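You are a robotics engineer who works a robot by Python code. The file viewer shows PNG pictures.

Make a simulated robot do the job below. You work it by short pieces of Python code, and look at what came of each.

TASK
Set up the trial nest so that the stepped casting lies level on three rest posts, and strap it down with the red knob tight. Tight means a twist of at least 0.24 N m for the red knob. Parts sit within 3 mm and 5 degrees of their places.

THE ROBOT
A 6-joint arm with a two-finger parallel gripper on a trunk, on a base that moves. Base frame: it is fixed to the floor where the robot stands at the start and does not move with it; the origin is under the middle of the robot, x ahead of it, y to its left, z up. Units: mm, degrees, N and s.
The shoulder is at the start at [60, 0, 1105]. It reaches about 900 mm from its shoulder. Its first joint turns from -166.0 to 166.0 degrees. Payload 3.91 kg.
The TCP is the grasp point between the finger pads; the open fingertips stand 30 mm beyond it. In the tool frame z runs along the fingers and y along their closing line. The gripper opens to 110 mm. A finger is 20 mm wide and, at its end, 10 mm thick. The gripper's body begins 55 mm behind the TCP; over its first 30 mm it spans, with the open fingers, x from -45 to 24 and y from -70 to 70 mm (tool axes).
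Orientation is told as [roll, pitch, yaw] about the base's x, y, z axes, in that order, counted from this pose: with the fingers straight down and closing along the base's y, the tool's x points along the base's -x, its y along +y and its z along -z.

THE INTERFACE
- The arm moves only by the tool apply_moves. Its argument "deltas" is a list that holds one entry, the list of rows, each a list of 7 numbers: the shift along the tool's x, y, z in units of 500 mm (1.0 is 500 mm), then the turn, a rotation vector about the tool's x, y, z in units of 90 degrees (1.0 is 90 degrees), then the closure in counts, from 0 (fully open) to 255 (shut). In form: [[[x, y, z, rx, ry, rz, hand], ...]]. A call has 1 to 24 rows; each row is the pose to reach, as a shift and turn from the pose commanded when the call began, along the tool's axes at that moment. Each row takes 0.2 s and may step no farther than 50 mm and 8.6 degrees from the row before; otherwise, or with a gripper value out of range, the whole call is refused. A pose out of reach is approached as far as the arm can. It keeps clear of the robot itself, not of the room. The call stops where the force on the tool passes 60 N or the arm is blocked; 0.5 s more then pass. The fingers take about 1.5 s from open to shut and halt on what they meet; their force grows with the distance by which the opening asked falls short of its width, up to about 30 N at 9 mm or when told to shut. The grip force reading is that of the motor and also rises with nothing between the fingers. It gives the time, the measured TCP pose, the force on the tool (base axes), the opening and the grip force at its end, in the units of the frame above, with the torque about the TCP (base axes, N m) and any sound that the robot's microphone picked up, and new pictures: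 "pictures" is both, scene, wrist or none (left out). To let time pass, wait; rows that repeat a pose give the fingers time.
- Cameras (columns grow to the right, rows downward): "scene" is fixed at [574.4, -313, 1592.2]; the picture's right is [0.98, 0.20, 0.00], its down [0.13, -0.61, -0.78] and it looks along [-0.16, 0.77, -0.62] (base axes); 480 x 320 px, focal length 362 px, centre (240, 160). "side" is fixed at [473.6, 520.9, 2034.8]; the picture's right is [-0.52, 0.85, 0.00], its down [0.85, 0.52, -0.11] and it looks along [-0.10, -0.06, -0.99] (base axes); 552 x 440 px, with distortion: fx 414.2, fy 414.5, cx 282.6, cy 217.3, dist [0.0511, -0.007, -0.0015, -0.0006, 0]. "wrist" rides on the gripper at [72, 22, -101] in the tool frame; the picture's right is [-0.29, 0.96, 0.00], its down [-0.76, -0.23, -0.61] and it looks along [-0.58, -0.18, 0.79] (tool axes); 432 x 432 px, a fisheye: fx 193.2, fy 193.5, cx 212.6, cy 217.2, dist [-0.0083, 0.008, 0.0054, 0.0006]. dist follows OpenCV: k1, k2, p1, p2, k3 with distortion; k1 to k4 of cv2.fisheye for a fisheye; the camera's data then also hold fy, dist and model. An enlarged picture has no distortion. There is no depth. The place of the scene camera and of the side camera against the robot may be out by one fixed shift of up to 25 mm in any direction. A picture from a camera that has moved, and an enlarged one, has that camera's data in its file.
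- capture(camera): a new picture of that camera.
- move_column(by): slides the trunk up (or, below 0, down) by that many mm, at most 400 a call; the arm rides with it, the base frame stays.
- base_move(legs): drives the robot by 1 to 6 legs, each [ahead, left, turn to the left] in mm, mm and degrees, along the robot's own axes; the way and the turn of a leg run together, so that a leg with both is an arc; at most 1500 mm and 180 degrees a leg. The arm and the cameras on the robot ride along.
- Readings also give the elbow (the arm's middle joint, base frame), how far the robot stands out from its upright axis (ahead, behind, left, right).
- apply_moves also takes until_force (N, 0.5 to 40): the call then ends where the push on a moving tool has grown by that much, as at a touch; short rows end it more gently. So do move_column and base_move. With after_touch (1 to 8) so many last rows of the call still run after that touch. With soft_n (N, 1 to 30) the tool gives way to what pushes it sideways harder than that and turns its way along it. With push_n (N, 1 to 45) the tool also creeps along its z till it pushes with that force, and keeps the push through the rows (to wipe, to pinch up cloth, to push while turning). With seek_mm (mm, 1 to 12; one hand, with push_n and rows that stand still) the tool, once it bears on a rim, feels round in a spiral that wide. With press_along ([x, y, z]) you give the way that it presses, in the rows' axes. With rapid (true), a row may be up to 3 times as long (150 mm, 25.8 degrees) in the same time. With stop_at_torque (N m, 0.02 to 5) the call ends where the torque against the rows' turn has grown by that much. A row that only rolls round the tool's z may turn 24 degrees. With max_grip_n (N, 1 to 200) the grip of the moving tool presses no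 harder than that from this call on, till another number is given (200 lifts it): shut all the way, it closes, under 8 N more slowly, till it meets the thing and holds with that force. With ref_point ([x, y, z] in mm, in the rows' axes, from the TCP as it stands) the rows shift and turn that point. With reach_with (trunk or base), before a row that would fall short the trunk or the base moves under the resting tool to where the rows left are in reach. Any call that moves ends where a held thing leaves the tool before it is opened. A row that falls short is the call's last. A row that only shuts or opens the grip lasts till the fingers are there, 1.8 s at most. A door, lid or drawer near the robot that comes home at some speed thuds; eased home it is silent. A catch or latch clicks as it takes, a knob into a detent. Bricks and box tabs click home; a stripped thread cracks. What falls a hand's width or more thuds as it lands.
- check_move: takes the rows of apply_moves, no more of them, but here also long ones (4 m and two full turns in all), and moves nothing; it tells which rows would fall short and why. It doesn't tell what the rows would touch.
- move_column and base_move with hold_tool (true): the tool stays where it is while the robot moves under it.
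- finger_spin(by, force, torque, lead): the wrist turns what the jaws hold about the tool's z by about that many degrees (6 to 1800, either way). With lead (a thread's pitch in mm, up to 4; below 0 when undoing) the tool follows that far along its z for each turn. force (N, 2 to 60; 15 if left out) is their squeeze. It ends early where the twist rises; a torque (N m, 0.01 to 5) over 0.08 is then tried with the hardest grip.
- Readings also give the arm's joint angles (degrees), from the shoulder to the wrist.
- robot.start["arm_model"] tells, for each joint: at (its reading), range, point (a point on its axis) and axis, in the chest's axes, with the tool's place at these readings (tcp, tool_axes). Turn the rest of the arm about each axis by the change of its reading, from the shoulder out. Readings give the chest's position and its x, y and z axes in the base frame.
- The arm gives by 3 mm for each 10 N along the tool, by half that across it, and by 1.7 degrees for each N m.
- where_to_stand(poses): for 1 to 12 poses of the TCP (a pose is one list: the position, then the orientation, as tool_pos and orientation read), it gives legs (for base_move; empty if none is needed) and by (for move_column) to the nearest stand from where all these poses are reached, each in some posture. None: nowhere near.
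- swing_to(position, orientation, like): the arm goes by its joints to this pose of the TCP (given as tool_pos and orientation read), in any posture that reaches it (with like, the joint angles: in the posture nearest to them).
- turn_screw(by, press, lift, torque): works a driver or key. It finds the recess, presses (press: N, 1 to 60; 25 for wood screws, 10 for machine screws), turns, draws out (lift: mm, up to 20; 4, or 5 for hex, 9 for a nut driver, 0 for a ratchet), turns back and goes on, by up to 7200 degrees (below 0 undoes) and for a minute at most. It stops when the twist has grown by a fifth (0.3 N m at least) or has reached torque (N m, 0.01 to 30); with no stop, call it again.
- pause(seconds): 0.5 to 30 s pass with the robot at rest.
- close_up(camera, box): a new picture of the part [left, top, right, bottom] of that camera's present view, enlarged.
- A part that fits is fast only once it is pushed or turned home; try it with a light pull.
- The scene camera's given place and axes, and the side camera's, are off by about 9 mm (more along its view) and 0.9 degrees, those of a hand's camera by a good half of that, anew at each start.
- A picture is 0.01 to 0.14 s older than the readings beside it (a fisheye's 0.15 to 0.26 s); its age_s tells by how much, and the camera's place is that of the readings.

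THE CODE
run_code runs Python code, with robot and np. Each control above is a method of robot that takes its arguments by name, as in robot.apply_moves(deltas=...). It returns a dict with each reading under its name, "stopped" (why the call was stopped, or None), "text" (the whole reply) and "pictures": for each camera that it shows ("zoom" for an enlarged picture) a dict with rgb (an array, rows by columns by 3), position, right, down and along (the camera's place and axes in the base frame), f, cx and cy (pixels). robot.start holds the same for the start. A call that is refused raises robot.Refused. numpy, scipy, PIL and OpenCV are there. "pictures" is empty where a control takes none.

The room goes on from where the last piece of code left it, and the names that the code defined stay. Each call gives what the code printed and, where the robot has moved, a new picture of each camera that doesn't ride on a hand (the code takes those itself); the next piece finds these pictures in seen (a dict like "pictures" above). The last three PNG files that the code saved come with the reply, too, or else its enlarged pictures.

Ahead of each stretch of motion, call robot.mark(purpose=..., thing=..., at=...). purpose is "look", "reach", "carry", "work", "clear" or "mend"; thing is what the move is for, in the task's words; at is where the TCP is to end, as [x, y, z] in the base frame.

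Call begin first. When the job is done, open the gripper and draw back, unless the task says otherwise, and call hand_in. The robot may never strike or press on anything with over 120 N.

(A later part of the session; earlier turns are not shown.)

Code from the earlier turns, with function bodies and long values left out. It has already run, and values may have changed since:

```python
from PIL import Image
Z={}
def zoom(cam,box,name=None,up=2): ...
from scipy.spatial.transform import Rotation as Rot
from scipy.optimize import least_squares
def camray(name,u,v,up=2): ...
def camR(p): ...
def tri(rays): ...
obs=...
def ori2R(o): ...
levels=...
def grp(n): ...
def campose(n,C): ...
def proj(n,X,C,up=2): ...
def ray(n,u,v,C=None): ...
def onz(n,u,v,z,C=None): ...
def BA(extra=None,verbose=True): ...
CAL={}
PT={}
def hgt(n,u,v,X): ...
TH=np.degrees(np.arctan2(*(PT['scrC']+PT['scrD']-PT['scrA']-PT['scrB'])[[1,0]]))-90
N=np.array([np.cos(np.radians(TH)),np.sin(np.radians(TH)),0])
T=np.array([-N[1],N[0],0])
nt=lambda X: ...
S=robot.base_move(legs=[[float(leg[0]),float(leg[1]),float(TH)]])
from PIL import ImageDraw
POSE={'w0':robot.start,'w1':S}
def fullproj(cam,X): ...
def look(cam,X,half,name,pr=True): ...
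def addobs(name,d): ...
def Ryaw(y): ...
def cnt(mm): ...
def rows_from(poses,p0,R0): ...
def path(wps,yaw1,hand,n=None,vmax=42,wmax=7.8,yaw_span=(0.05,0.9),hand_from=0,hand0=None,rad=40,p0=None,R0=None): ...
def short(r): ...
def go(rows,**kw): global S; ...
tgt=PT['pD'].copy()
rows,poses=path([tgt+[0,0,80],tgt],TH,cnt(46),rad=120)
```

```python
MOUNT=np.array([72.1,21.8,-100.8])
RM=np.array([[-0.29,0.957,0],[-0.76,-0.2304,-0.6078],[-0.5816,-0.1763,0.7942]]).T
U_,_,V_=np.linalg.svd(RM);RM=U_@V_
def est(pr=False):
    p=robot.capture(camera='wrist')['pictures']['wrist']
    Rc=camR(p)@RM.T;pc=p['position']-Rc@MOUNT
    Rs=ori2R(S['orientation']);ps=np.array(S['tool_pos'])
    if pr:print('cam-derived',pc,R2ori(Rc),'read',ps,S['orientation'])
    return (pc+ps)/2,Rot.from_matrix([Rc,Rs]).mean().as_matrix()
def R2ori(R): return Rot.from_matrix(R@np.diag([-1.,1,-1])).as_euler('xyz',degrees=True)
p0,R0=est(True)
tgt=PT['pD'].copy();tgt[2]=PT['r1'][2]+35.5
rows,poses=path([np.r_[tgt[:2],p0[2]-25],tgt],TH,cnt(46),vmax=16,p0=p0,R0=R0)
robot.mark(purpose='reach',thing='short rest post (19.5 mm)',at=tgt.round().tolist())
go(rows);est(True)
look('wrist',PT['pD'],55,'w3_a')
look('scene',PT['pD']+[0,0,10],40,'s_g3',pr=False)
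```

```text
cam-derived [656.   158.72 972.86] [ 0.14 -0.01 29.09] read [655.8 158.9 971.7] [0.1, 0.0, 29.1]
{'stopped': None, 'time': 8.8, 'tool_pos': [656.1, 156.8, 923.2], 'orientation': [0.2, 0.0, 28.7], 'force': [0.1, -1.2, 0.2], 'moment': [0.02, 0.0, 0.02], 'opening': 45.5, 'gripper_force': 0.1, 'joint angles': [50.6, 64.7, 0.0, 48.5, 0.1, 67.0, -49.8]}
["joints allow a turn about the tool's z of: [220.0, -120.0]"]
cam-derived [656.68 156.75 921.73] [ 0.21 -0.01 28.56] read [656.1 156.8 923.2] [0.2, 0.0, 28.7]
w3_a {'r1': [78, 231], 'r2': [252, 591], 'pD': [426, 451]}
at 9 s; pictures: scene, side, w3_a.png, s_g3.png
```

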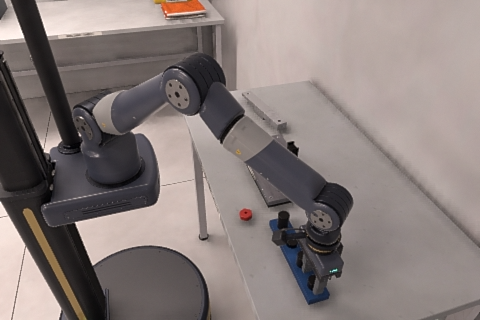

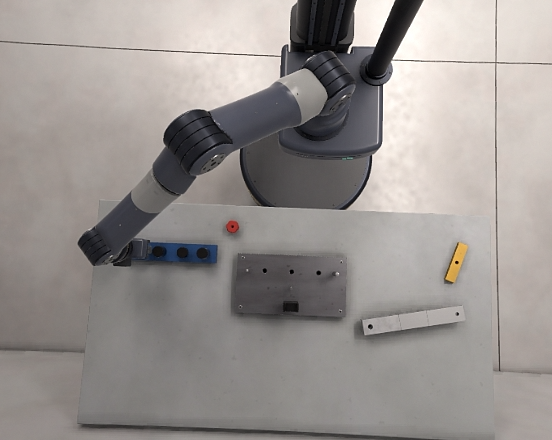

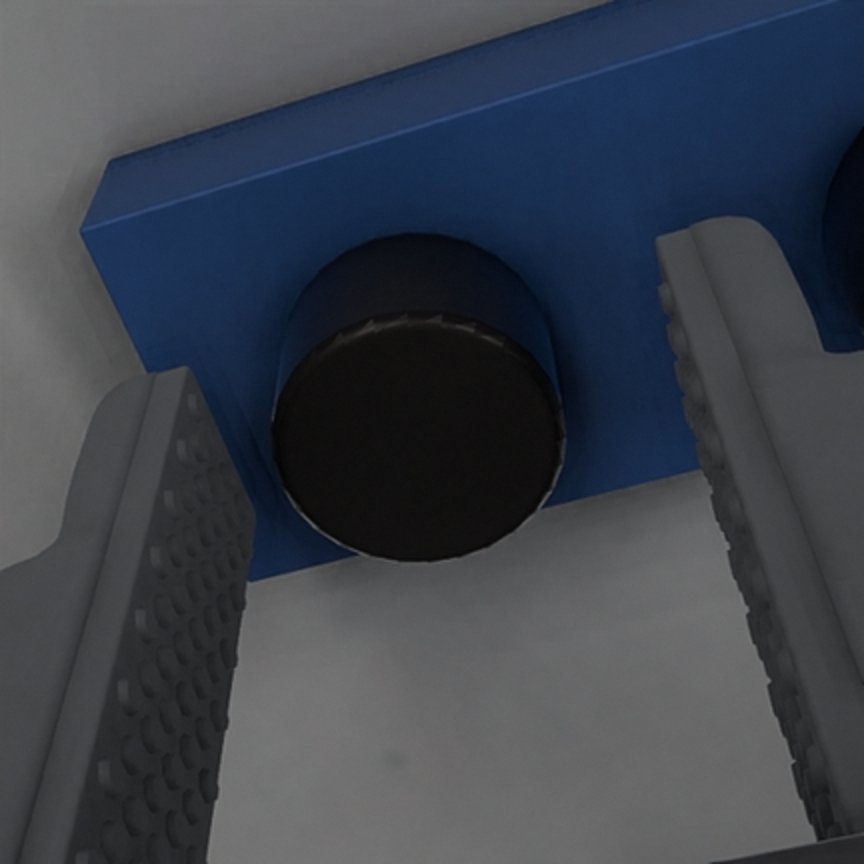

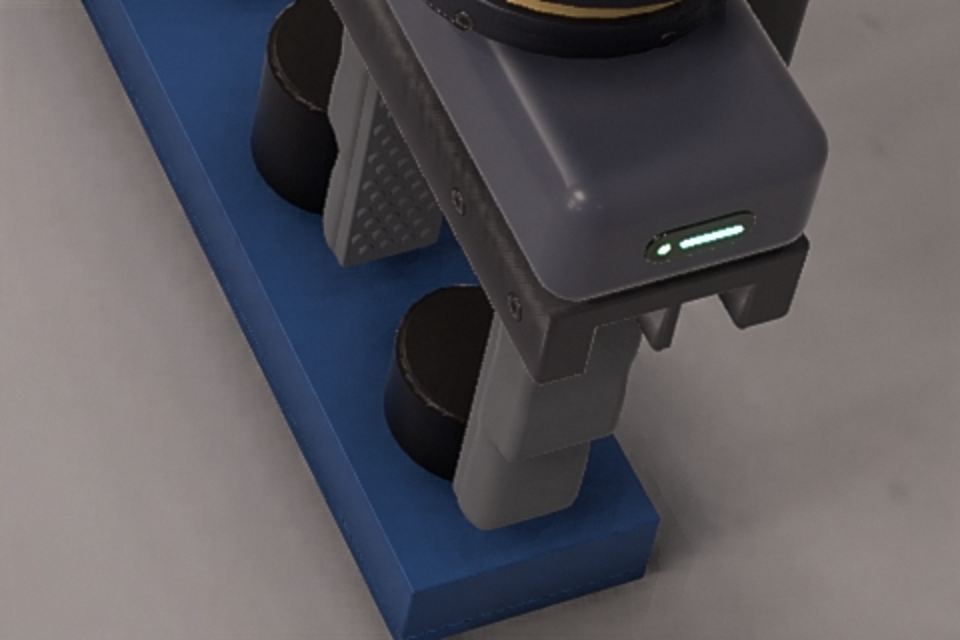

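```python
from scipy.ndimage import map_coordinates, gaussian_filter
def circ(name,X,r,w=1.5,sign=1,arc=None,draw=None,ch=None,it=2,fixr=False):
    """fit a level circle at height X[2]; sign=+1: brighter outside"""
    im=Z[name]['rgb'].astype(float);im=im.mean(2) if ch is None else im@np.array(ch,float)
    im=gaussian_filter(im,.6);X=np.array(X,float)
    for _ in range(it):
        a=np.radians(np.arange(0,360,5) if arc is None else np.arange(arc[0],arc[1],4));d=np.linspace(-w,w,61);E=[];Wt=[]
        for t in a:
            e=np.array([np.cos(t),np.sin(t),0]);uv=proj(name,X+np.outer(r+d,e),CAL,up=1)
            v=map_coordinates(im,[uv[:,1]-.5,uv[:,0]-.5],order=3,mode='nearest');g=np.gradient(v)
            g=np.abs(g) if sign==0 else g*sign
            i=np.argmax(g[1:-1])+1;E.append(X+e*(r+d[i]));Wt.append(g[i])
        E=np.array(E)
        s=least_squares(lambda q:np.hypot(*(E[:,:2]-q[:2]).T)-(r if fixr else q[2]),[X[0],X[1],r],loss='cauchy',f_scale=.1)
        X[:2]=s.x[:2];r=r if fixr else s.x[2];w=min(w,1.0)
    res=np.hypot(*(E[:,:2]-X[:2]).T)-r
    if draw is not None:
        for u,v in proj(name,E,CAL):draw.ellipse([u-1,v-1,u+1,v+1],fill=(0,255,0))
    return X,r,np.median(np.abs(res))
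def canvas(name):
    im=Image.fromarray(Z[name]['rgb']);im=im.resize((im.width*2,im.height*2),Image.BICUBIC);return im,ImageDraw.Draw(im)
def camtool(name):
    p=Z[name];Rc=camR(p)@RM.T;return p['position']-Rc@MOUNT,Rc
def intool(name,X):
    pc,Rc=camtool(name);return (np.asarray(X)-pc)@Rc
def ontoolz(name,u,v,zt):
    pc,Rc=camtool(name);o,d=ray(name,u,v);o=(o-pc)@Rc;d=d@Rc;return o+d*(zt-o[2])/d[2]
X,r_,e=circ('w3_a',PT['pD']-[0,0,.5],15,w=2,sign=0);print(X,r_,e,intool('w3_a',X))
for n,uvs in [('w3_a',[(189,367),(256,518),(656,238)]),('w2_rack',[(96,622),(137,712),(382,543)]),('w0_rack',[(142,248),(148,402)]),('w1_rack',[(743,658),(826,790)])]:
    print(n,[ontoolz(n,u,v,30).round(1).tolist() for u,v in uvs])
```

```text
[656.23 156.13 905.09] 14.289422735213288 0.10948984331100853 [ 0.7  -0.39 16.64]
w3_a [[9.0, -23.0, 30.0], [-11.4, -23.2, 30.0], [9.0, 26.9, 30.0]]
w2_rack [[9.3, -22.8, 30.0], [-10.6, -22.7, 30.0], [9.3, 27.4, 30.0]]
w0_rack [[8.7, 60.8, 30.0], [-10.7, 60.8, 30.0]]
w1_rack [[8.8, -57.5, 30.0], [-11.3, -57.3, 30.0]]
at 9 s; pictures: none, as the robot has not moved
```

```python
POSE['w3']=S
zoom('wrist',[80,255,160,335],'w3_scrL')
zoom('wrist',[275,220,365,310],'w3_scrR')
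look('scene',np.array(S['tool_pos'])+[0,0,45],50,'s_g3b',pr=False)
```

```text
at 9 s; pictures: w3_scrL.png, w3_scrR.png, s_g3b.png
```

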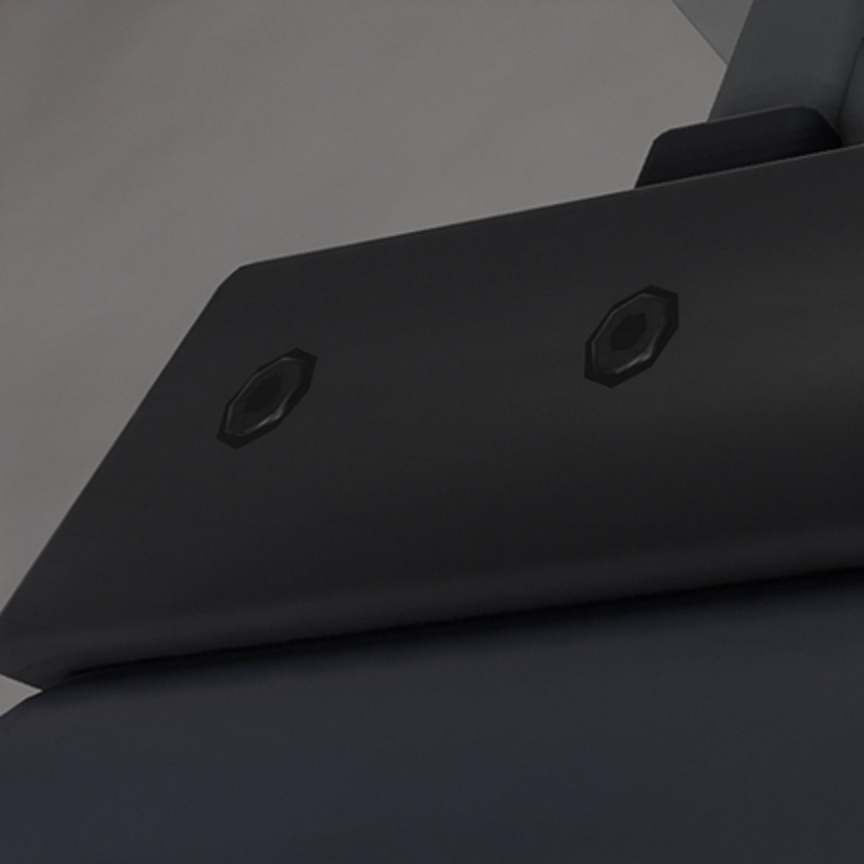

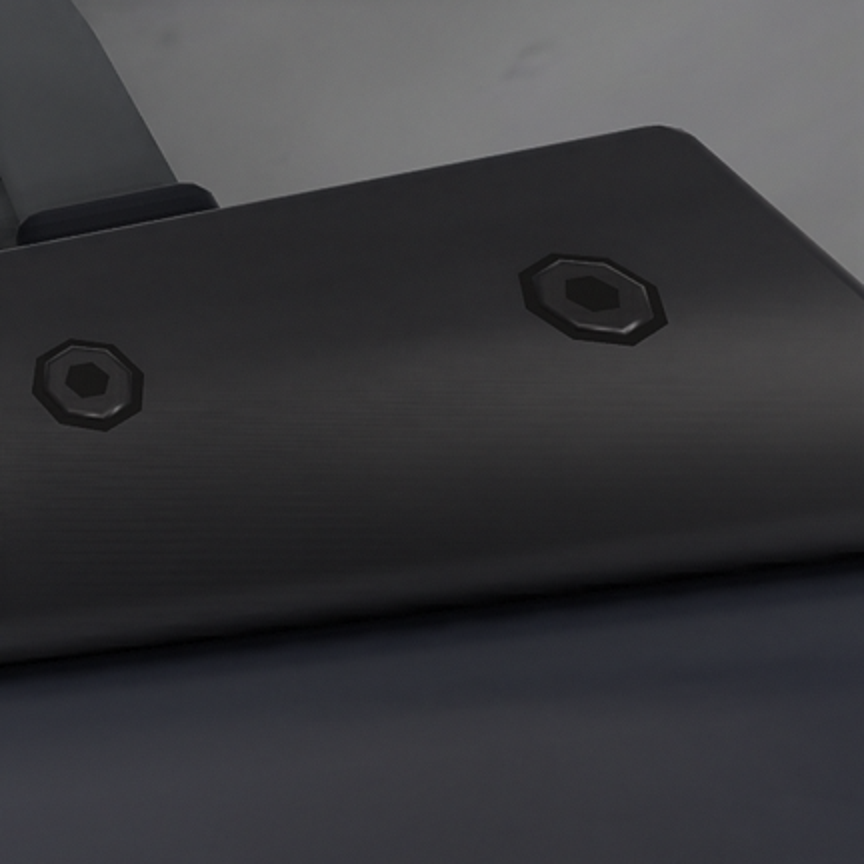

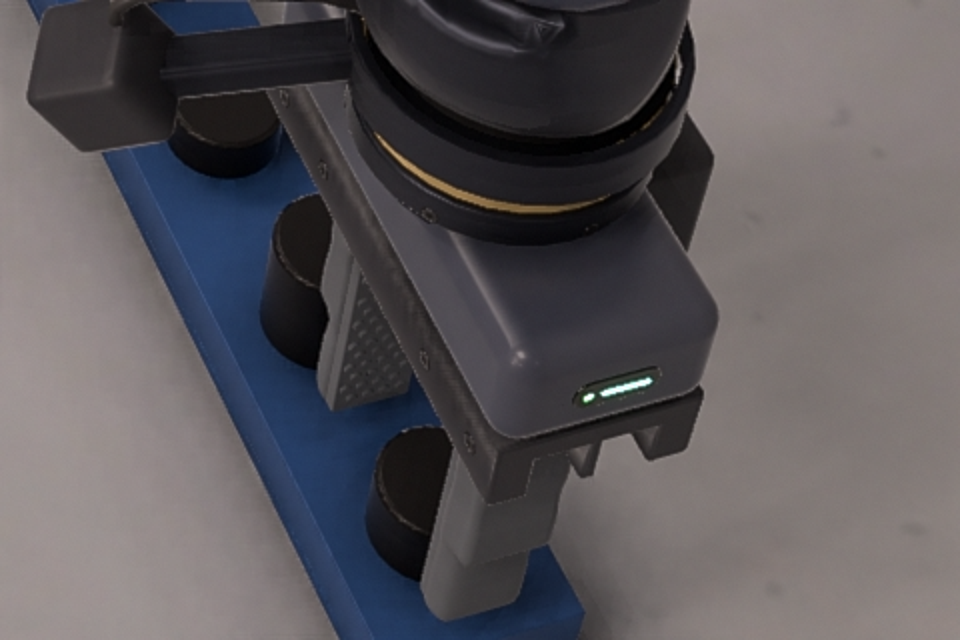

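```python
addobs('w3_a',{'r1':(80,232),'r2':(249,582)})
u,v=proj('w3_a',X,CAL);addobs('w3_a',{'pD':(u,v+-0.0)})
obs['pD'][-1]=('w3_a',)+tuple(proj('w3_a',X+[0,0,0],CAL))
VIEW={'w0':'w0_rack','w1':'w1_rack','w2':'w2_rack','w3':'w3_a'}
OPEN={'w0':109.8,'w1':109.8,'w2':45.5,'w3':45.5}
# (picture, view, kind, sx, sy, u, v)
tobs=[('w3_a','w3','f',1,-1,189,367),('w3_a','w3','f',-1,-1,256,518),('w3_a','w3','f',1,1,656,238),
('w2_rack','w2','f',1,-1,96,622),('w2_rack','w2','f',-1,-1,137,712),('w2_rack','w2','f',1,1,382,543),
('w0_rack','w0','f',1,1,142,248),('w0_rack','w0','f',-1,1,148,402),('w1_rack','w1','f',1,-1,743,658),('w1_rack','w1','f',-1,-1,826,790),
('s_g3','w3','f',1,1,345,266),('s_g3','w3','f',-1,1,440,243),('s_g2','w2','f',1,1,387,256),('s_g2','w2','f',-1,1,452,239),
('s_grip0','w0','f',1,1,556,293),('s_grip0','w0','f',-1,1,607,300),
('w3_scrL','w3','o',1,-1,263,394),('w3_scrL','w3','i',1,-1,629,332),('w3_scrR','w3','i',1,1,87,380),('w3_scrR','w3','o',1,1,592,295),
('s_g3b','w3','o',1,-1,468,441),('s_g3b','w3','i',1,-1,424,358),('s_g3b','w3','i',1,1,322,170),('s_g3b','w3','o',1,1,283,98),
('s_g2','w2','o',1,-1,511,265),('s_g2','w2','i',1,-1,471,195),('s_g2','w2','i',1,1,378,36),
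('s_grip0','w0','o',-1,-1,444,300),('s_grip0','w0','i',-1,-1,482,248)]
def toolpose(g,C):
    p=Z[VIEW[g]];R=camR(p);o=np.array(p['position'],float)
    if g in C:
        e=C[g];o=o+e[:3];R=Rot.from_rotvec(np.radians(e[3:])).as_matrix()@R
    Rt=R@RM.T;return o-Rt@MOUNT,Rt
def toolpt(kind,sx,sy,g,G):
    if kind=='f':return np.array([sx*G[0],sy*(OPEN[g]/2+G[1]),G[2]])
    return np.array([sx*G[3],sy*(G[4] if kind=='i' else G[5]),G[6]])
G0=np.array([9.5,1,29.5,23,32,56,-63]);GS=np.array([1,2,.7,2,10,10,5]);GEO=G0.copy()
EXTRA=[]
def BA(verbose=1,vs=(.6,.1)):
    global GEO
    keys=list(obs);gs=sorted({grp(n) for o in obs.values() for n,_,_ in o if grp(n) not in('s','t')})
    cn=['s','t','shift','w']+gs
    sig={'s':[6,6,6,.6,.6,.6],'t':[6,6,6,.6,.6,.6],'shift':[12,12,12,1,1,1],'w':[4,4,4,.4,.4,.4]}
    for g in gs: sig[g]=[vs[0]]*3+[vs[1]]*3
    C0={c:CAL.get(c,np.zeros(6)) for c in cn}
    X0=[PT[k] if k in PT else tri([ray(n,u,v,C0) for n,u,v in obs[k]])[0] for k in keys]
    def unpack(x):
        return {c:x[6*i:6*i+6] for i,c in enumerate(cn)},dict(zip(keys,x[6*len(cn):-7].reshape(-1,3))),x[-7:]
    byn={}
    for k in keys:
        for n,u,v in obs[k]: byn.setdefault(n,[]).append((k,u,v))
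    def tres(C,G):
        TP={g:toolpose(g,C) for g in {t[1] for t in tobs}}
        return np.array([proj(n,TP[g][0]+TP[g][1]@toolpt(k,sx,sy,g,G),C)-[u,v] for n,g,k,sx,sy,u,v in tobs])
    tw=np.array([[4. if t[2]=='f' else 2.] for t in tobs])
    def f(x):
        C,P,G=unpack(x);r=[C[c]/np.array(sig[c]) for c in cn]+[(G-G0)/GS]
        for n,l in byn.items():
            r.append((proj(n,np.array([P[k] for k,_,_ in l]),C)-np.array([[u,v] for _,u,v in l])).ravel()/(1.2 if grp(n) in('s','t','w0','w1') else 2))
        for L in levels:
            z=np.array([P[k][2] for k in L]);r.append((z-z.mean())/.15)
        r.append((tres(C,G)/tw).ravel())
        for e in EXTRA:r.append(np.atleast_1d(e(C,P)))
        return np.concatenate(r)
    s=least_squares(f,np.concatenate([C0[c] for c in cn]+X0+[GEO]),loss='soft_l1',f_scale=2.5,x_scale='jac',max_nfev=25)
    C,P,GEO=unpack(s.x);CAL.update(C);PT.update(P)
    if verbose:
        print('cost',s.cost,'geo',GEO)
        for c in cn:print(c,C[c])
        if verbose>1:print([(t[0],t[2],np.round(e,1).tolist()) for t,e in zip(tobs,tres(C,GEO))])
        for k in keys:
            bad=[(n,np.round(proj(n,P[k],C)-[u,v],1).tolist()) for n,u,v in obs[k] if np.abs(proj(n,P[k],C)-[u,v]).max()>3]
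            if bad or k in('h1','h2','h3','pinS','pinB','stud','pA','pC','pD','r1','knob','strap','cB','cS'):print(k,P[k],bad)
    return s
s=BA(2)
print('tool',toolpose('w3',CAL)[0],'mount',MOUNT+RM@CAL['w'][:3])
tp,tR=toolpose('w3',CAL);print('post in tool',(PT['pD']-tp)@tR)
```

```text
cost 52.405179180853345 geo [  9.56   1.08  29.38  23.9   25.1   45.74 -64.89]
s [ 5.32 -4.33  7.62  0.14 -0.38 -0.03]
t [-2.86  1.55 -7.48  0.02 -0.4  -0.05]
shift [  9.23 -11.16   0.4    0.    -0.    -0.  ]
w [-3.6  -1.21  6.51 -0.33  0.2  -0.02]
w0 [-0.    0.26  0.34  0.05 -0.01  0.02]
w1 [-0.15 -0.17  0.05  0.02  0.07 -0.04]
w2 [ 0.48 -0.05 -1.32 -0.05  0.   -0.05]
w3 [-0.33 -0.01  0.66  0.02 -0.11  0.03]
[('w3_a', 'f', [-0.1, -0.2]), ('w3_a', 'f', [-0.0, -2.9]), ('w3_a', 'f', [1.0, 0.7]), ('w2_rack', 'f', [0.7, -1.1]), ('w2_rack', 'f', [0.4, -1.0]), ('w2_rack', 'f', [-0.9, 0.0]), ('w0_rack', 'f', [1.2, -1.0]), ('w0_rack', 'f', [1.7, 3.7]), ('w1_rack', 'f', [1.1, -0.7]), ('w1_rack', 'f', [-0.1, -0.3]), ('s_g3', 'f', [1.7, -0.4]), ('s_g3', 'f', [-0.7, -2.4]), ('s_g2', 'f', [0.7, 1.0]), ('s_g2', 'f', [-0.7, 1.0]), ('s_grip0', 'f', [-1.6, -0.2]), ('s_grip0', 'f', [0.0, 0.9]), ('w3_scrL', 'o', [0.3, 0.8]), ('w3_scrL', 'i', [-0.8, 0.4]), ('w3_scrR', 'i', [-0.3, -0.1]), ('w3_scrR', 'o', [-0.0, -1.6]), ('s_g3b', 'o', [0.9, -0.0]), ('s_g3b', 'i', [0.3, -0.3]), ('s_g3b', 'i', [1.3, -0.6]), ('s_g3b', 'o', [1.7, -0.7]), ('s_g2', 'o', [-0.4, -1.2]), ('s_g2', 'i', [-0.7, -0.7]), ('s_g2', 'i', [1.4, 1.4]), ('s_grip0', 'o', [0.6, 0.1]), ('s_grip0', 'i', [-0.4, 0.6])]
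h1 [528.07 478.2  883.38] []
h2 [491.98 542.84 883.39] []
h3 [456.   607.69 883.4 ] []
pinS [548.26 441.4  949.22] []
pinB [435.24 644.25 949.88] []
stud [528.48 563.07 959.37] []
knob [471.27 337.66 882.24] []
strap [232.27 916.76 871.38] []
cB [505.59 796.37 895.21] []
cS [356.23 974.35 895.21] []
r1 [654.06 117.58 878.97] []
pA [573.54 313.21 922.77] []
pC [631.78 208.18 910.45] []
pD [661.1  155.4  898.16] [('w0_rack', [3.2, 0.2])]
tool [656.54 156.82 922.54] mount [ 70.27  17.49 -94.89]
post in tool [-3.28 -3.51 24.38]
at 9 s; pictures: none, as the robot has not moved
```

```python
EXTRA=[lambda C,P:np.concatenate([(toolpose(g,C)[0]-POSE[g]['tool_pos'])/.7 for g in VIEW])]
s=BA(0,vs=(.7,.1))
p0,R0=toolpose('w3',CAL)
tgt=PT['pD'].copy();tgt[2]=PT['r1'][2]+34.5;print(p0,tgt)
rows,poses=path([tgt],TH,cnt(46),n=3,p0=p0,R0=R0)
rows.append(rows[-1][:]);rows.append(rows[-1][:6]+[255.])
robot.mark(purpose='reach',thing='short rest post (19.5 mm)',at=tgt.round().tolist())
go(rows);est(True)
look('wrist',PT['pD'],55,'w4_a')
look('scene',PT['pD']+[0,0,10],40,'s_g4',pr=False)
```

```text
[656.29 156.88 922.86] [660.9  155.5  913.69]
{'stopped': None, 'time': 10.4, 'tool_pos': [660.1, 154.8, 914.0], 'orientation': [-0.2, 0.2, 29.1], 'force': [0.5, 0.6, 0.2], 'moment': [0.02, -0.03, -0.02], 'opening': 28.9, 'gripper_force': 30.2, 'joint angles': [50.5, 66.1, 0.0, 47.1, -0.4, 66.8, -50.0]}
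['mean force: [-0.04, -0.26, 0.18]', "joints allow a turn about the tool's z of: [220.0, -120.0]"]
cam-derived [660.52 155.09 913.65] [-0.17  0.25 28.89] read [660.1 154.8 914. ] [-0.2, 0.2, 29.1]
w4_a {'r1': [62, 208], 'r2': [239, 584], 'pD': [425, 443]}
at 10 s; pictures: scene, side, w4_a.png, s_g4.png
```

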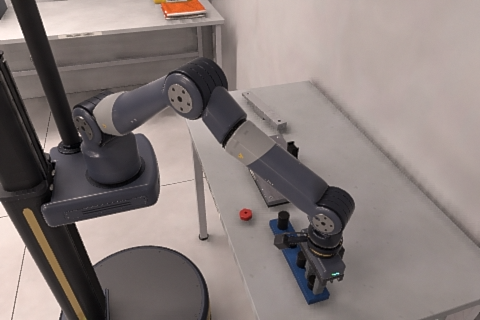

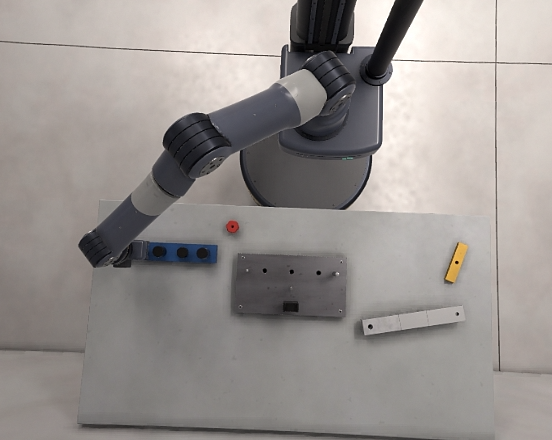

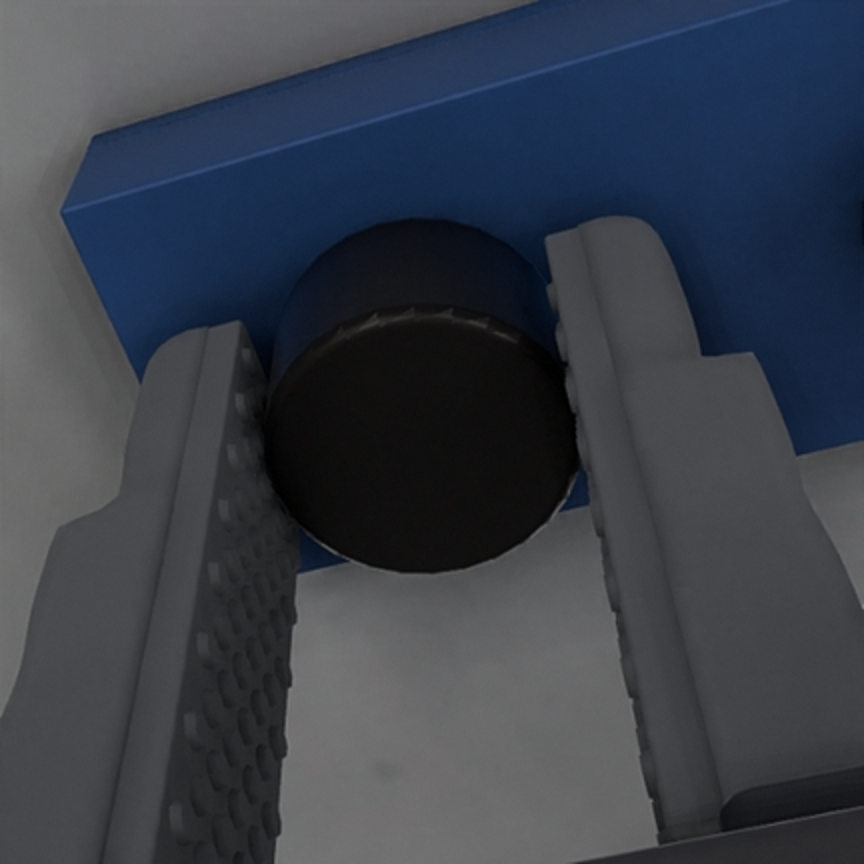

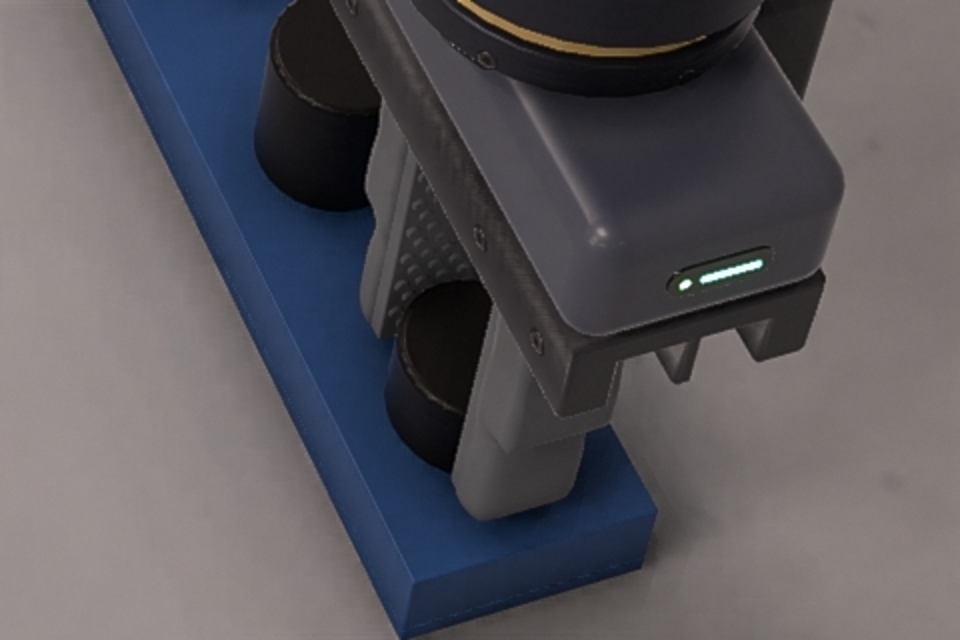

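```python
POSE['w4']=S;VIEW['w4']='w4_a'
addobs('w4_a',{'r1':(62,211)})
p0,R0=est()
tgt=PT['h2'].copy();tgt[2]=972
rows,poses=path([np.r_[p0[:2],1020],np.r_[tgt[:2],1045],tgt],TH,255,rad=65,p0=p0,R0=R0,vmax=36)
for p,_,_ in poses:print(nt(p),end=' ')
print(len(rows))
robot.mark(purpose='carry',thing='short rest post (19.5 mm) to the middle socket',at=tgt.round().tolist())
go(rows);est(True);POSE['w5']=S
look('wrist',PT['h2'],70,'w5_a')
look('wrist',PT['h3']+25*T-10*N,50,'w5_b')
look('scene',PT['h2']+[0,0,30],40,'s_g5',pr=False)
```

```text
[ 653.02 -183.26  917.18] [ 653.02 -183.26  927.25] [ 653.02 -183.26  944.04] [ 653.08 -182.54  967.5 ] [ 653.94 -173.5   996.04] [ 656.42 -147.11 1017.9 ] [ 659.66 -112.76 1024.19] [ 662.96  -77.73 1026.27] [ 666.26  -42.71 1028.34] [ 669.56   -7.68 1030.42] [ 672.86   27.34 1032.5 ] [ 676.16   62.37 1034.58] [ 679.46   97.4  1036.66] [ 682.76  132.42 1038.74] [ 686.06  167.45 1040.82] [ 689.33  202.12 1038.95] [ 691.69  227.22 1023.44] [ 692.55  236.35 1002.11] [692.69 237.84 985.43] [692.69 237.84 975.36] [692.69 237.84 972.  ] 21
{'stopped': None, 'time': 15.6, 'tool_pos': [491.1, 543.5, 970.8], 'orientation': [0.1, 0.1, 29.0], 'force': [-0.2, -0.8, -1.9], 'moment': [-0.01, 0.01, -0.03], 'opening': 28.9, 'gripper_force': 30.0, 'joint angles': [7.5, 37.6, 0.0, 91.3, 0.1, 51.3, -7.1]}
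["joints allow a turn about the tool's z of: [180.0, -160.0]"]
cam-derived [491.34 544.41 971.46] [ 0.11  0.32 29.02] read [491.1 543.5 970.8] [0.1, 0.1, 29.0]
w5_a {'h1': [90, 596], 'h2': [429, 496], 'h3': [819, 382]}
w5_b {'scrC': [565, 322], 'h3': [173, 644], 'pinB': [698, 692]}
at 16 s; pictures: scene, side, w5_a.png, w5_b.png, s_g5.png
```

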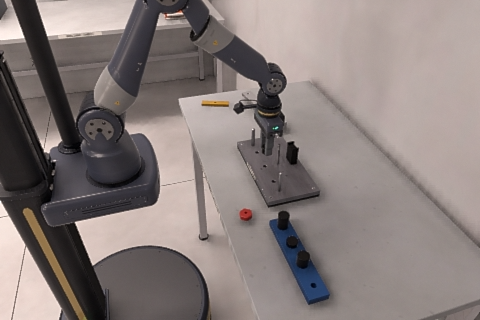

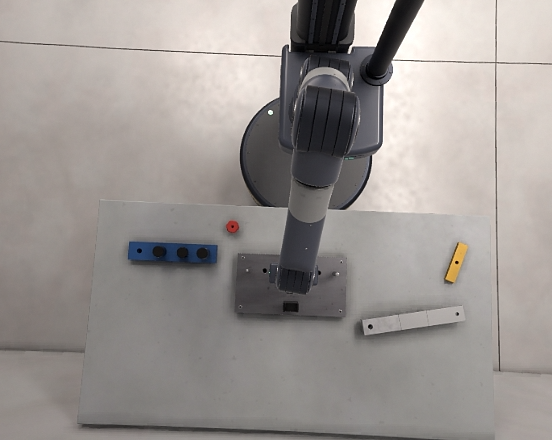

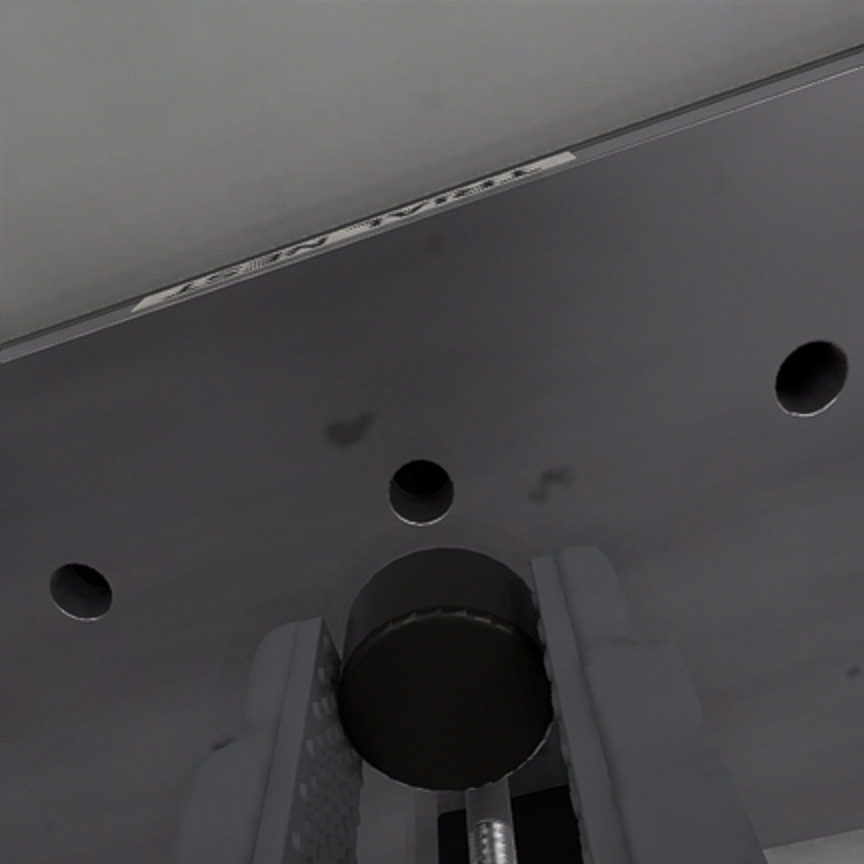

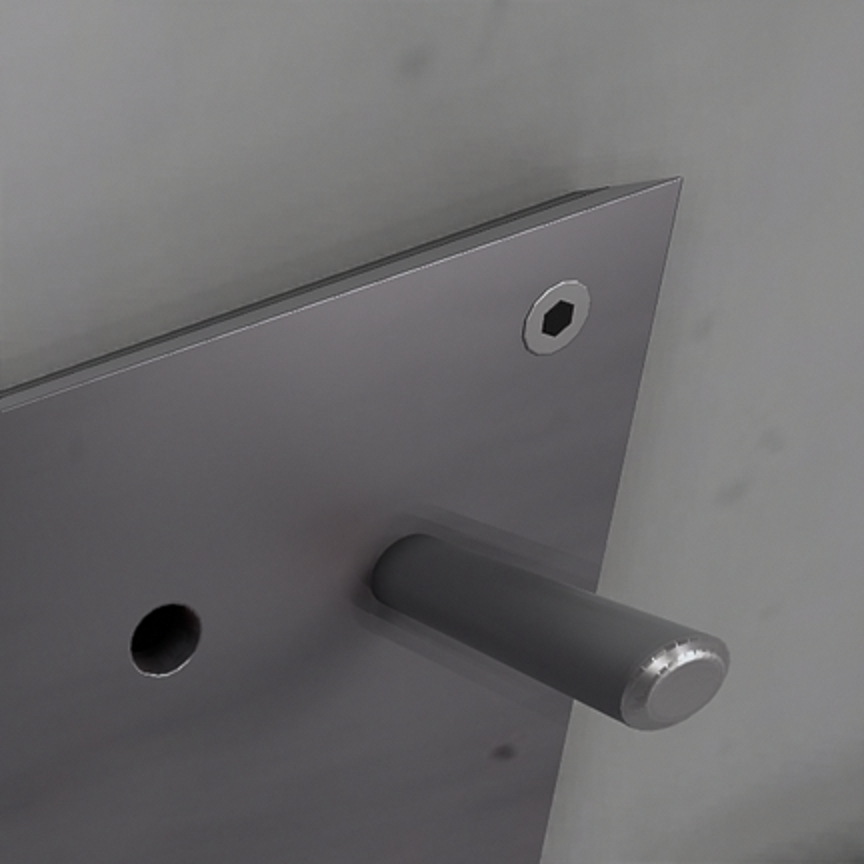

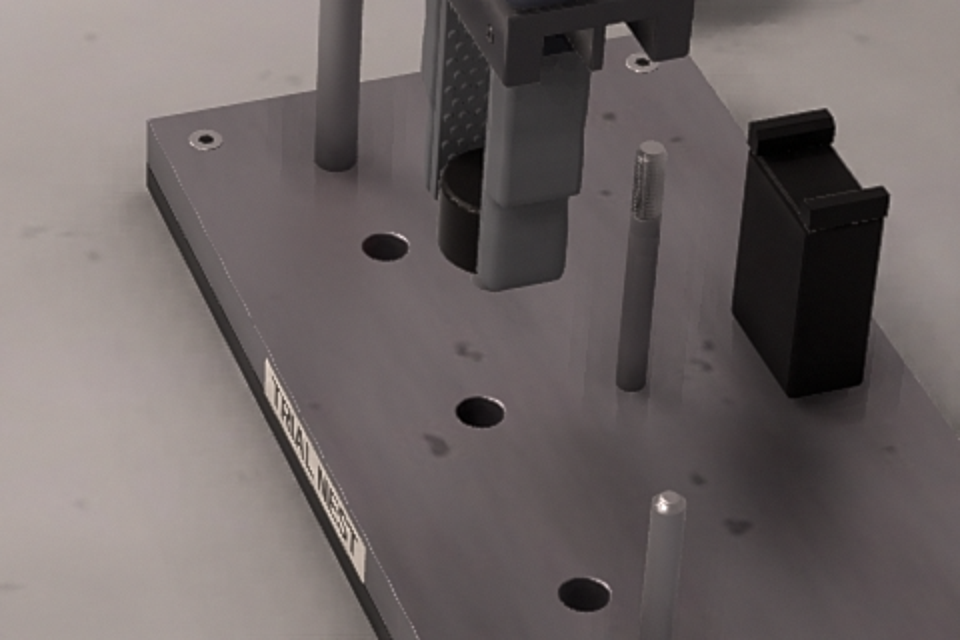

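```python
VIEW['w5']='w5_a';OPEN['w5']=28.9;OPEN['w4']=28.9
addobs('w5_a',{'h1':(81,591),'h2':(421.5,492.5),'h3':(811.5,378)})
addobs('w5_b',{'scrC':(557.5,317.5),'h3':(166,640.5),'pinB':(686,690)})
tobs+=[('s_g5','w5','o',1,-1,490,35),('w5_a','w5','f',1,-1,321,618),('w5_a','w5','f',1,1,531,560),('w4_a','w4','f',1,-1,241,320),('w4_a','w4','f',1,1,546,237),('s_g4','w4','o',1,-1,537,342),('s_g4','w4','i',1,-1,480,237)]
s=BA(1,vs=(.7,.15))
def post_in_tool(name,g,ztop):
    tp,tR=toolpose(g,CAL);im,dr=canvas(name)
    X0=tp+tR@np.array([0,0,ztop+.8])
    X,r_,e=circ(name,X0,15,w=2.5,sign=0,draw=dr);im.save('fit.png');return (X-tp)@tR,r_,e
tp,tR=toolpose('w4',CAL);zt=((PT['pD']-tp)@tR);print('w4',tp,zt)
print(post_in_tool('w4_a','w4',zt[2]))
print(post_in_tool('w5_a','w5',zt[2]))
tp,tR=toolpose('w5',CAL);print(tp,R2ori(tR),'hole in tool',(PT['h2']-tp)@tR)
print(circ('w5_a',PT['h2'],6.4,w=1.5,sign=0))
```

```text
cost 60.40855931002087 geo [  9.57   1.08  29.37  23.71  25.17  45.89 -64.83]
s [ 5.21 -4.32  7.91  0.12 -0.37  0.03]
t [-2.64  1.67 -7.9  -0.05 -0.33  0.01]
shift [  9.74 -10.57   0.03  -0.    -0.     0.  ]
w [-3.6  -1.14  6.46 -0.31  0.22 -0.07]
w0 [0.46 0.15 0.66 0.01 0.01 0.04]
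w1 [-0.14 -0.37  0.16 -0.03  0.11 -0.04]
w2 [ 0.07  0.02 -1.1  -0.09 -0.01 -0.06]
w3 [-0.92 -0.12  0.93  0.01 -0.22  0.06]
w4 [-0.09 -0.12  0.23 -0.04  0.09  0.01]
w5 [ 0.03  0.1  -0.27  0.2  -0.04  0.11]
h1 [527.36 477.64 883.69] []
h2 [491.29 542.2  883.72] []
h3 [455.26 606.93 883.72] []
pinS [547.68 441.   949.49] []
pinB [434.68 643.5  949.98] []
stud [527.79 562.54 959.58] []
knob [470.83 337.18 882.69] []
strap [231.45 915.38 871.74] []
cB [504.62 795.43 895.49] []
cS [355.25 972.99 895.49] []
r1 [653.73 117.53 879.5 ] []
pA [573.06 312.91 923.15] []
pC [631.33 208.03 910.89] []
pD [660.67 155.33 898.65] [('w0_rack', [3.1, 0.1])]
w4 [660.27 154.9  913.76] [-0.65  0.23 15.11]
(array([-1.94, -0.37, 15.9 ]), np.float64(14.676325407022514), np.float64(0.13255360328008514))
(array([-1.95, -0.37, 15.9 ]), np.float64(14.66897236047633), np.float64(0.14144604896115975))
[491.41 545.   971.3 ] [ 0.26  0.18 29.13] hole in tool [ 1.19 -2.78 87.58]
(array([491.22, 542.09, 883.72]), np.float64(6.302686742643838), np.float64(0.03875985157878992))
at 16 s; pictures: fit.png
```

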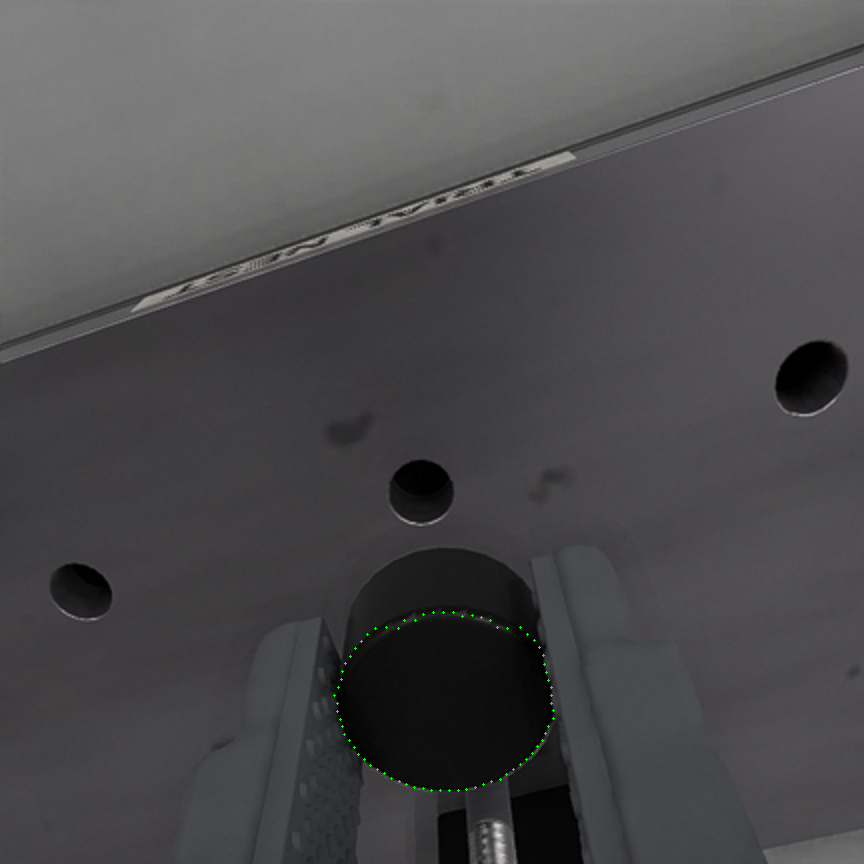

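```python
def post_axis(name,g,zbot,h,r=14.9,cham=.7,x0=(-1,0)):
    tp,tR=toolpose(g,CAL);im,dr=canvas(name)
    yaw=R2ori(tR)[2]; ca=yaw+180-14     # direction towards the camera
    out=[]
    for z,arc in[(zbot-h+cham,(ca+180-55,ca+180+55)),(zbot-cham*0,(ca-55,ca+55))]:
        X,r_,e=circ(name,tp+tR@np.array([x0[0],x0[1],z]),r,w=2.5,sign=1,arc=arc,draw=dr,fixr=True);out.append((X-tp)@tR);print(out[-1],e)
    im.save('fit.png');return np.mean(out,0)
tp,tR=toolpose('w4',CAL);zb=tp[2]-PT['r1'][2];print(zb)
post_axis('w4_a','w4',zb,19.3);pa=post_axis('w5_a','w5',zb,19.3);print(pa)
```

```text
34.26015196131095
[-1.5  -0.12 15.66] 0.05905875893655388
[-1.63 -0.16 34.26] 0.029788768332842608
[-1.47 -0.12 15.66] 0.061654542067841156
[-1.76 -0.11 34.26] 0.02359451007768243
[-1.61 -0.12 24.96]
at 16 s; pictures: fit.png
```

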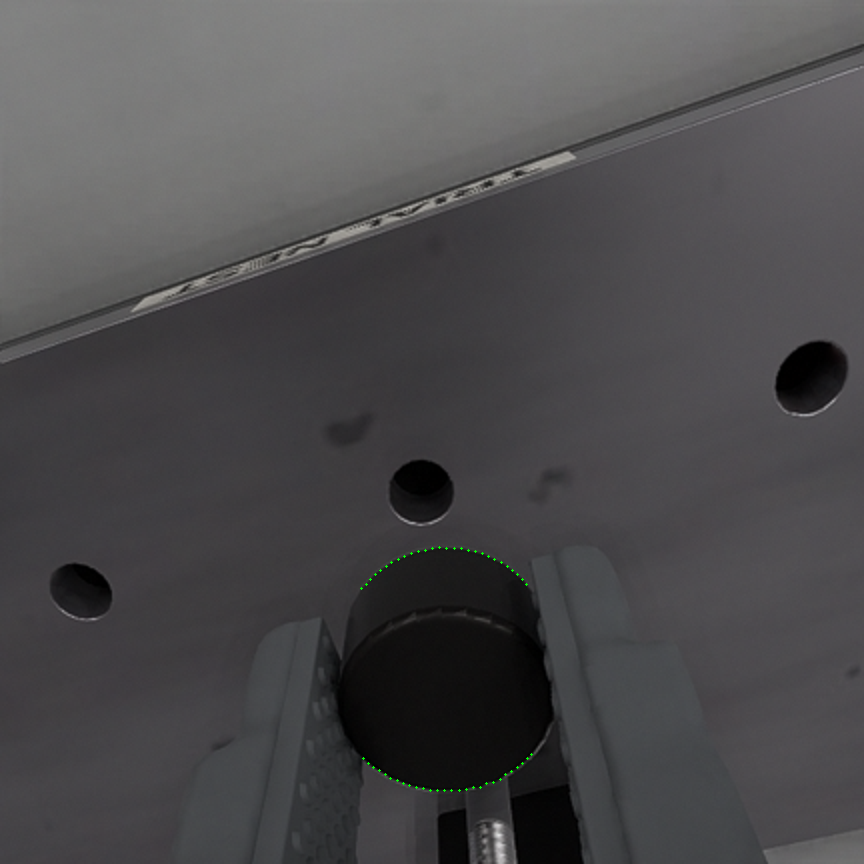

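```python
def moveto(tgt,yaw,hand,g=None,n=None,vmax=16,via=None,hold=0,**kw):
    p0,R0=toolpose(g,CAL) if g else est()
    rows,poses=path((via or [])+[tgt],yaw,hand,n=n,vmax=vmax,p0=p0,R0=R0)
    rows+= [rows[-1][:] for _ in range(hold)]
    return go(rows,**kw)
off=Ryaw(TH)@np.array([-1.55,-0.12,0]);tgt=PT['h2']-off+[0,0,zb+19]
robot.mark(purpose='carry',thing='short rest post (19.5 mm) to the middle socket',at=(tgt-[0,0,19]).round().tolist())
moveto(tgt,TH,255,'w5',n=4);est(True);POSE['w6']=S;print(tgt)
look('wrist',PT['h2'],88,'w6_a')
look('scene',PT['h2']+[0,0,15],25,'s_g6',pr=False)
```

```text
{'stopped': None, 'time': 16.8, 'tool_pos': [491.2, 539.1, 938.2], 'orientation': [-0.1, -0.1, 28.6], 'force': [0.0, 0.1, -0.3], 'moment': [-0.01, -0.02, 0.0], 'opening': 28.9, 'gripper_force': 30.3, 'joint angles': [8.0, 41.0, 0.0, 93.1, -0.1, 45.7, -7.0]}
["joints allow a turn about the tool's z of: [180.0, -160.0]"]
cam-derived [490.54 539.08 938.26] [-0.11 -0.17 28.48] read [491.2 539.1 938.2] [-0.1, -0.1, 28.6]
[489.87 541.56 936.98]
w6_a {'h1': [120, 578], 'h2': [416, 494], 'h3': [765, 395]}
at 17 s; pictures: scene, side, w6_a.png, s_g6.png
```

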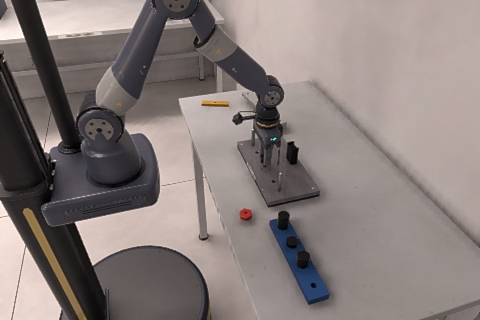

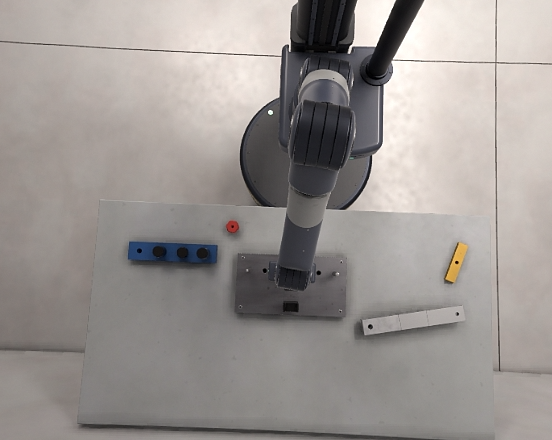

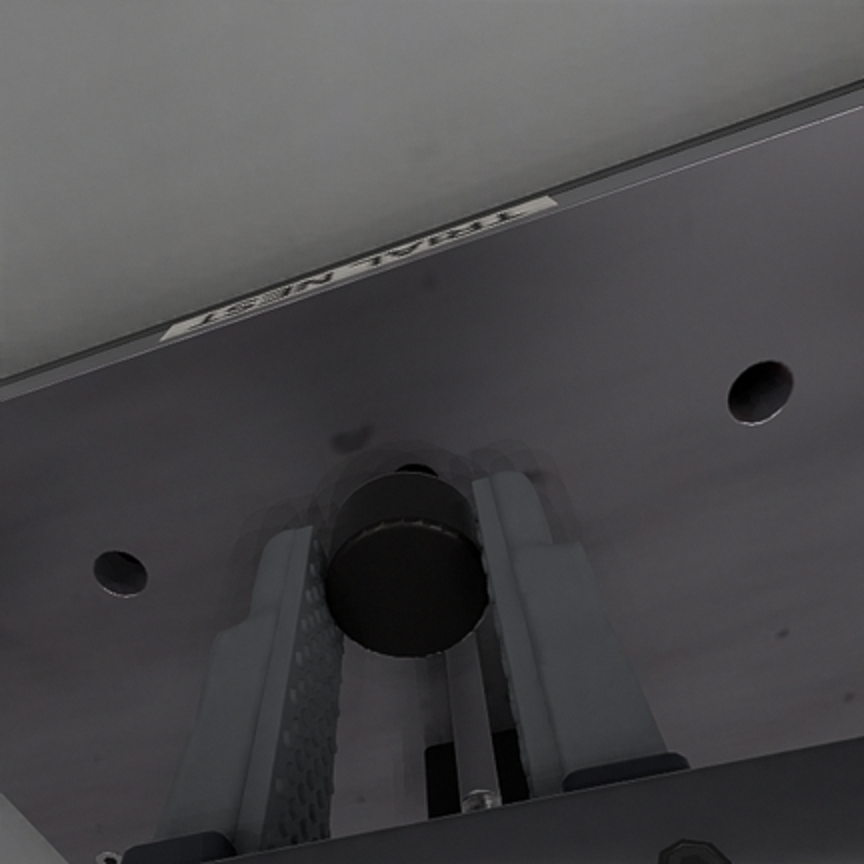

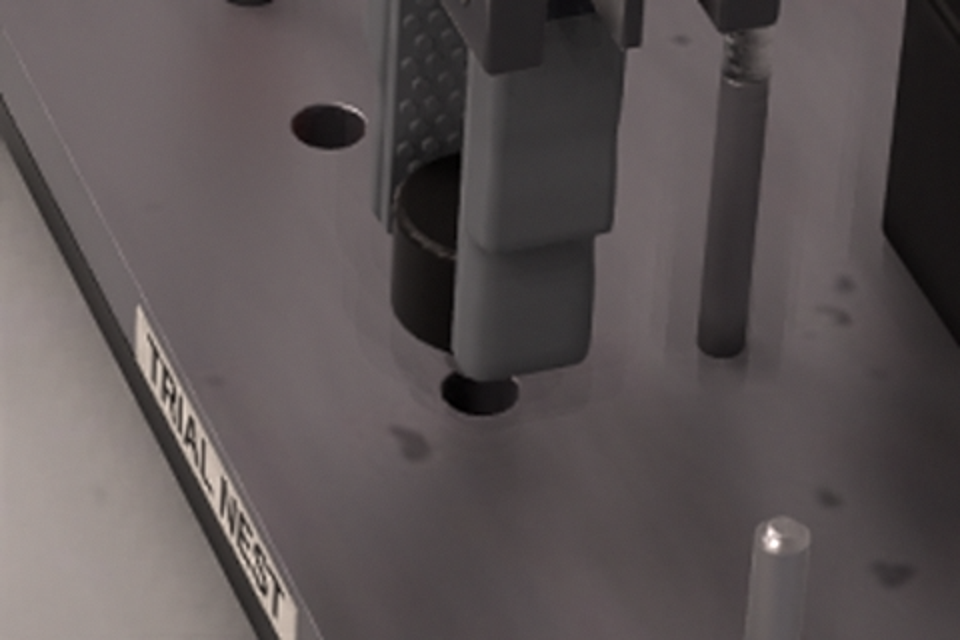

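```python
def holeobs(name,keys,r=6.3):
    for k in keys:
        X,r_,e=circ(name,PT[k],r,w=1.5,sign=0);addobs(name,{k:tuple(proj(name,X,CAL))});print(name,k,X-PT[k],round(r_,2),round(e,2))
VIEW['w6']='w6_a'
holeobs('w6_a',['h1','h3']);holeobs('w5_a',['h1','h2','h3']);holeobs('w5_b',['h3'])
s=BA(1,vs=(.7,.13))
tp,tR=toolpose('w6',CAL);print(tp,R2ori(tR),'hole in tool',(PT['h2']-tp)@tR)
print(post_axis('w6_a','w6',zb,19.3))
```

```text
w6_a h1 [-1.41  0.12  0.  ] 6.22 0.06
w6_a h3 [-0.28 -1.24  0.  ] 6.27 0.05
w5_a h1 [-0.25 -0.08  0.  ] 6.28 0.04
w5_a h2 [-0.06 -0.11  0.  ] 6.3 0.04
w5_a h3 [-0.04 -0.15  0.  ] 6.33 0.04
w5_b h3 [-0.04 -0.14  0.  ] 6.34 0.04
cost 63.350219115641224 geo [  9.58   1.09  29.37  23.73  25.18  45.91 -64.88]
s [ 5.19 -4.35  8.06  0.11 -0.36  0.03]
t [-2.6   1.72 -8.07 -0.07 -0.32  0.02]
shift [  9.87 -10.43  -0.04   0.     0.     0.  ]
w [-3.6  -1.13  6.4  -0.3   0.22 -0.08]
w0 [ 0.49  0.18  0.64 -0.    0.01  0.04]
w1 [-0.1  -0.4  -0.03 -0.04  0.11 -0.04]
w2 [ 0.07 -0.02 -1.19 -0.09 -0.02 -0.06]
w3 [-0.88 -0.18  0.92  0.01 -0.19  0.05]
w4 [-0.11 -0.2   0.18 -0.04  0.08  0.  ]
w5 [ 0.03  0.13 -0.4   0.16 -0.03  0.08]
w6 [ 0.24  0.2   0.45  0.02 -0.03  0.03]
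h1 [527.3  477.55 883.54] []
h2 [491.24 542.04 883.58] []
h3 [455.25 606.69 883.58] []
pinS [547.65 440.89 949.38] []
pinB [434.66 643.35 949.86] []
stud [527.76 562.42 959.44] []
knob [470.81 337.05 882.62] []
strap [231.41 915.17 871.56] []
cB [504.56 795.26 895.3 ] []
cS [355.19 972.77 895.29] []
r1 [653.71 117.42 879.45] []
pA [573.04 312.8  923.08] []
pC [631.31 207.94 910.84] []
pD [660.65 155.23 898.61] [('w0_rack', [3.2, 0.1])]
[490.83 539.36 938.76] [-0.11 -0.22 28.5 ] hole in tool [-1.43  2.27 55.18]
[-1.64 -0.12 15.66] 0.0833660497058979
[-1.85 -0.11 34.26] 0.03344592652094214
[-1.75 -0.11 24.96]
at 17 s; pictures: fit.png
```

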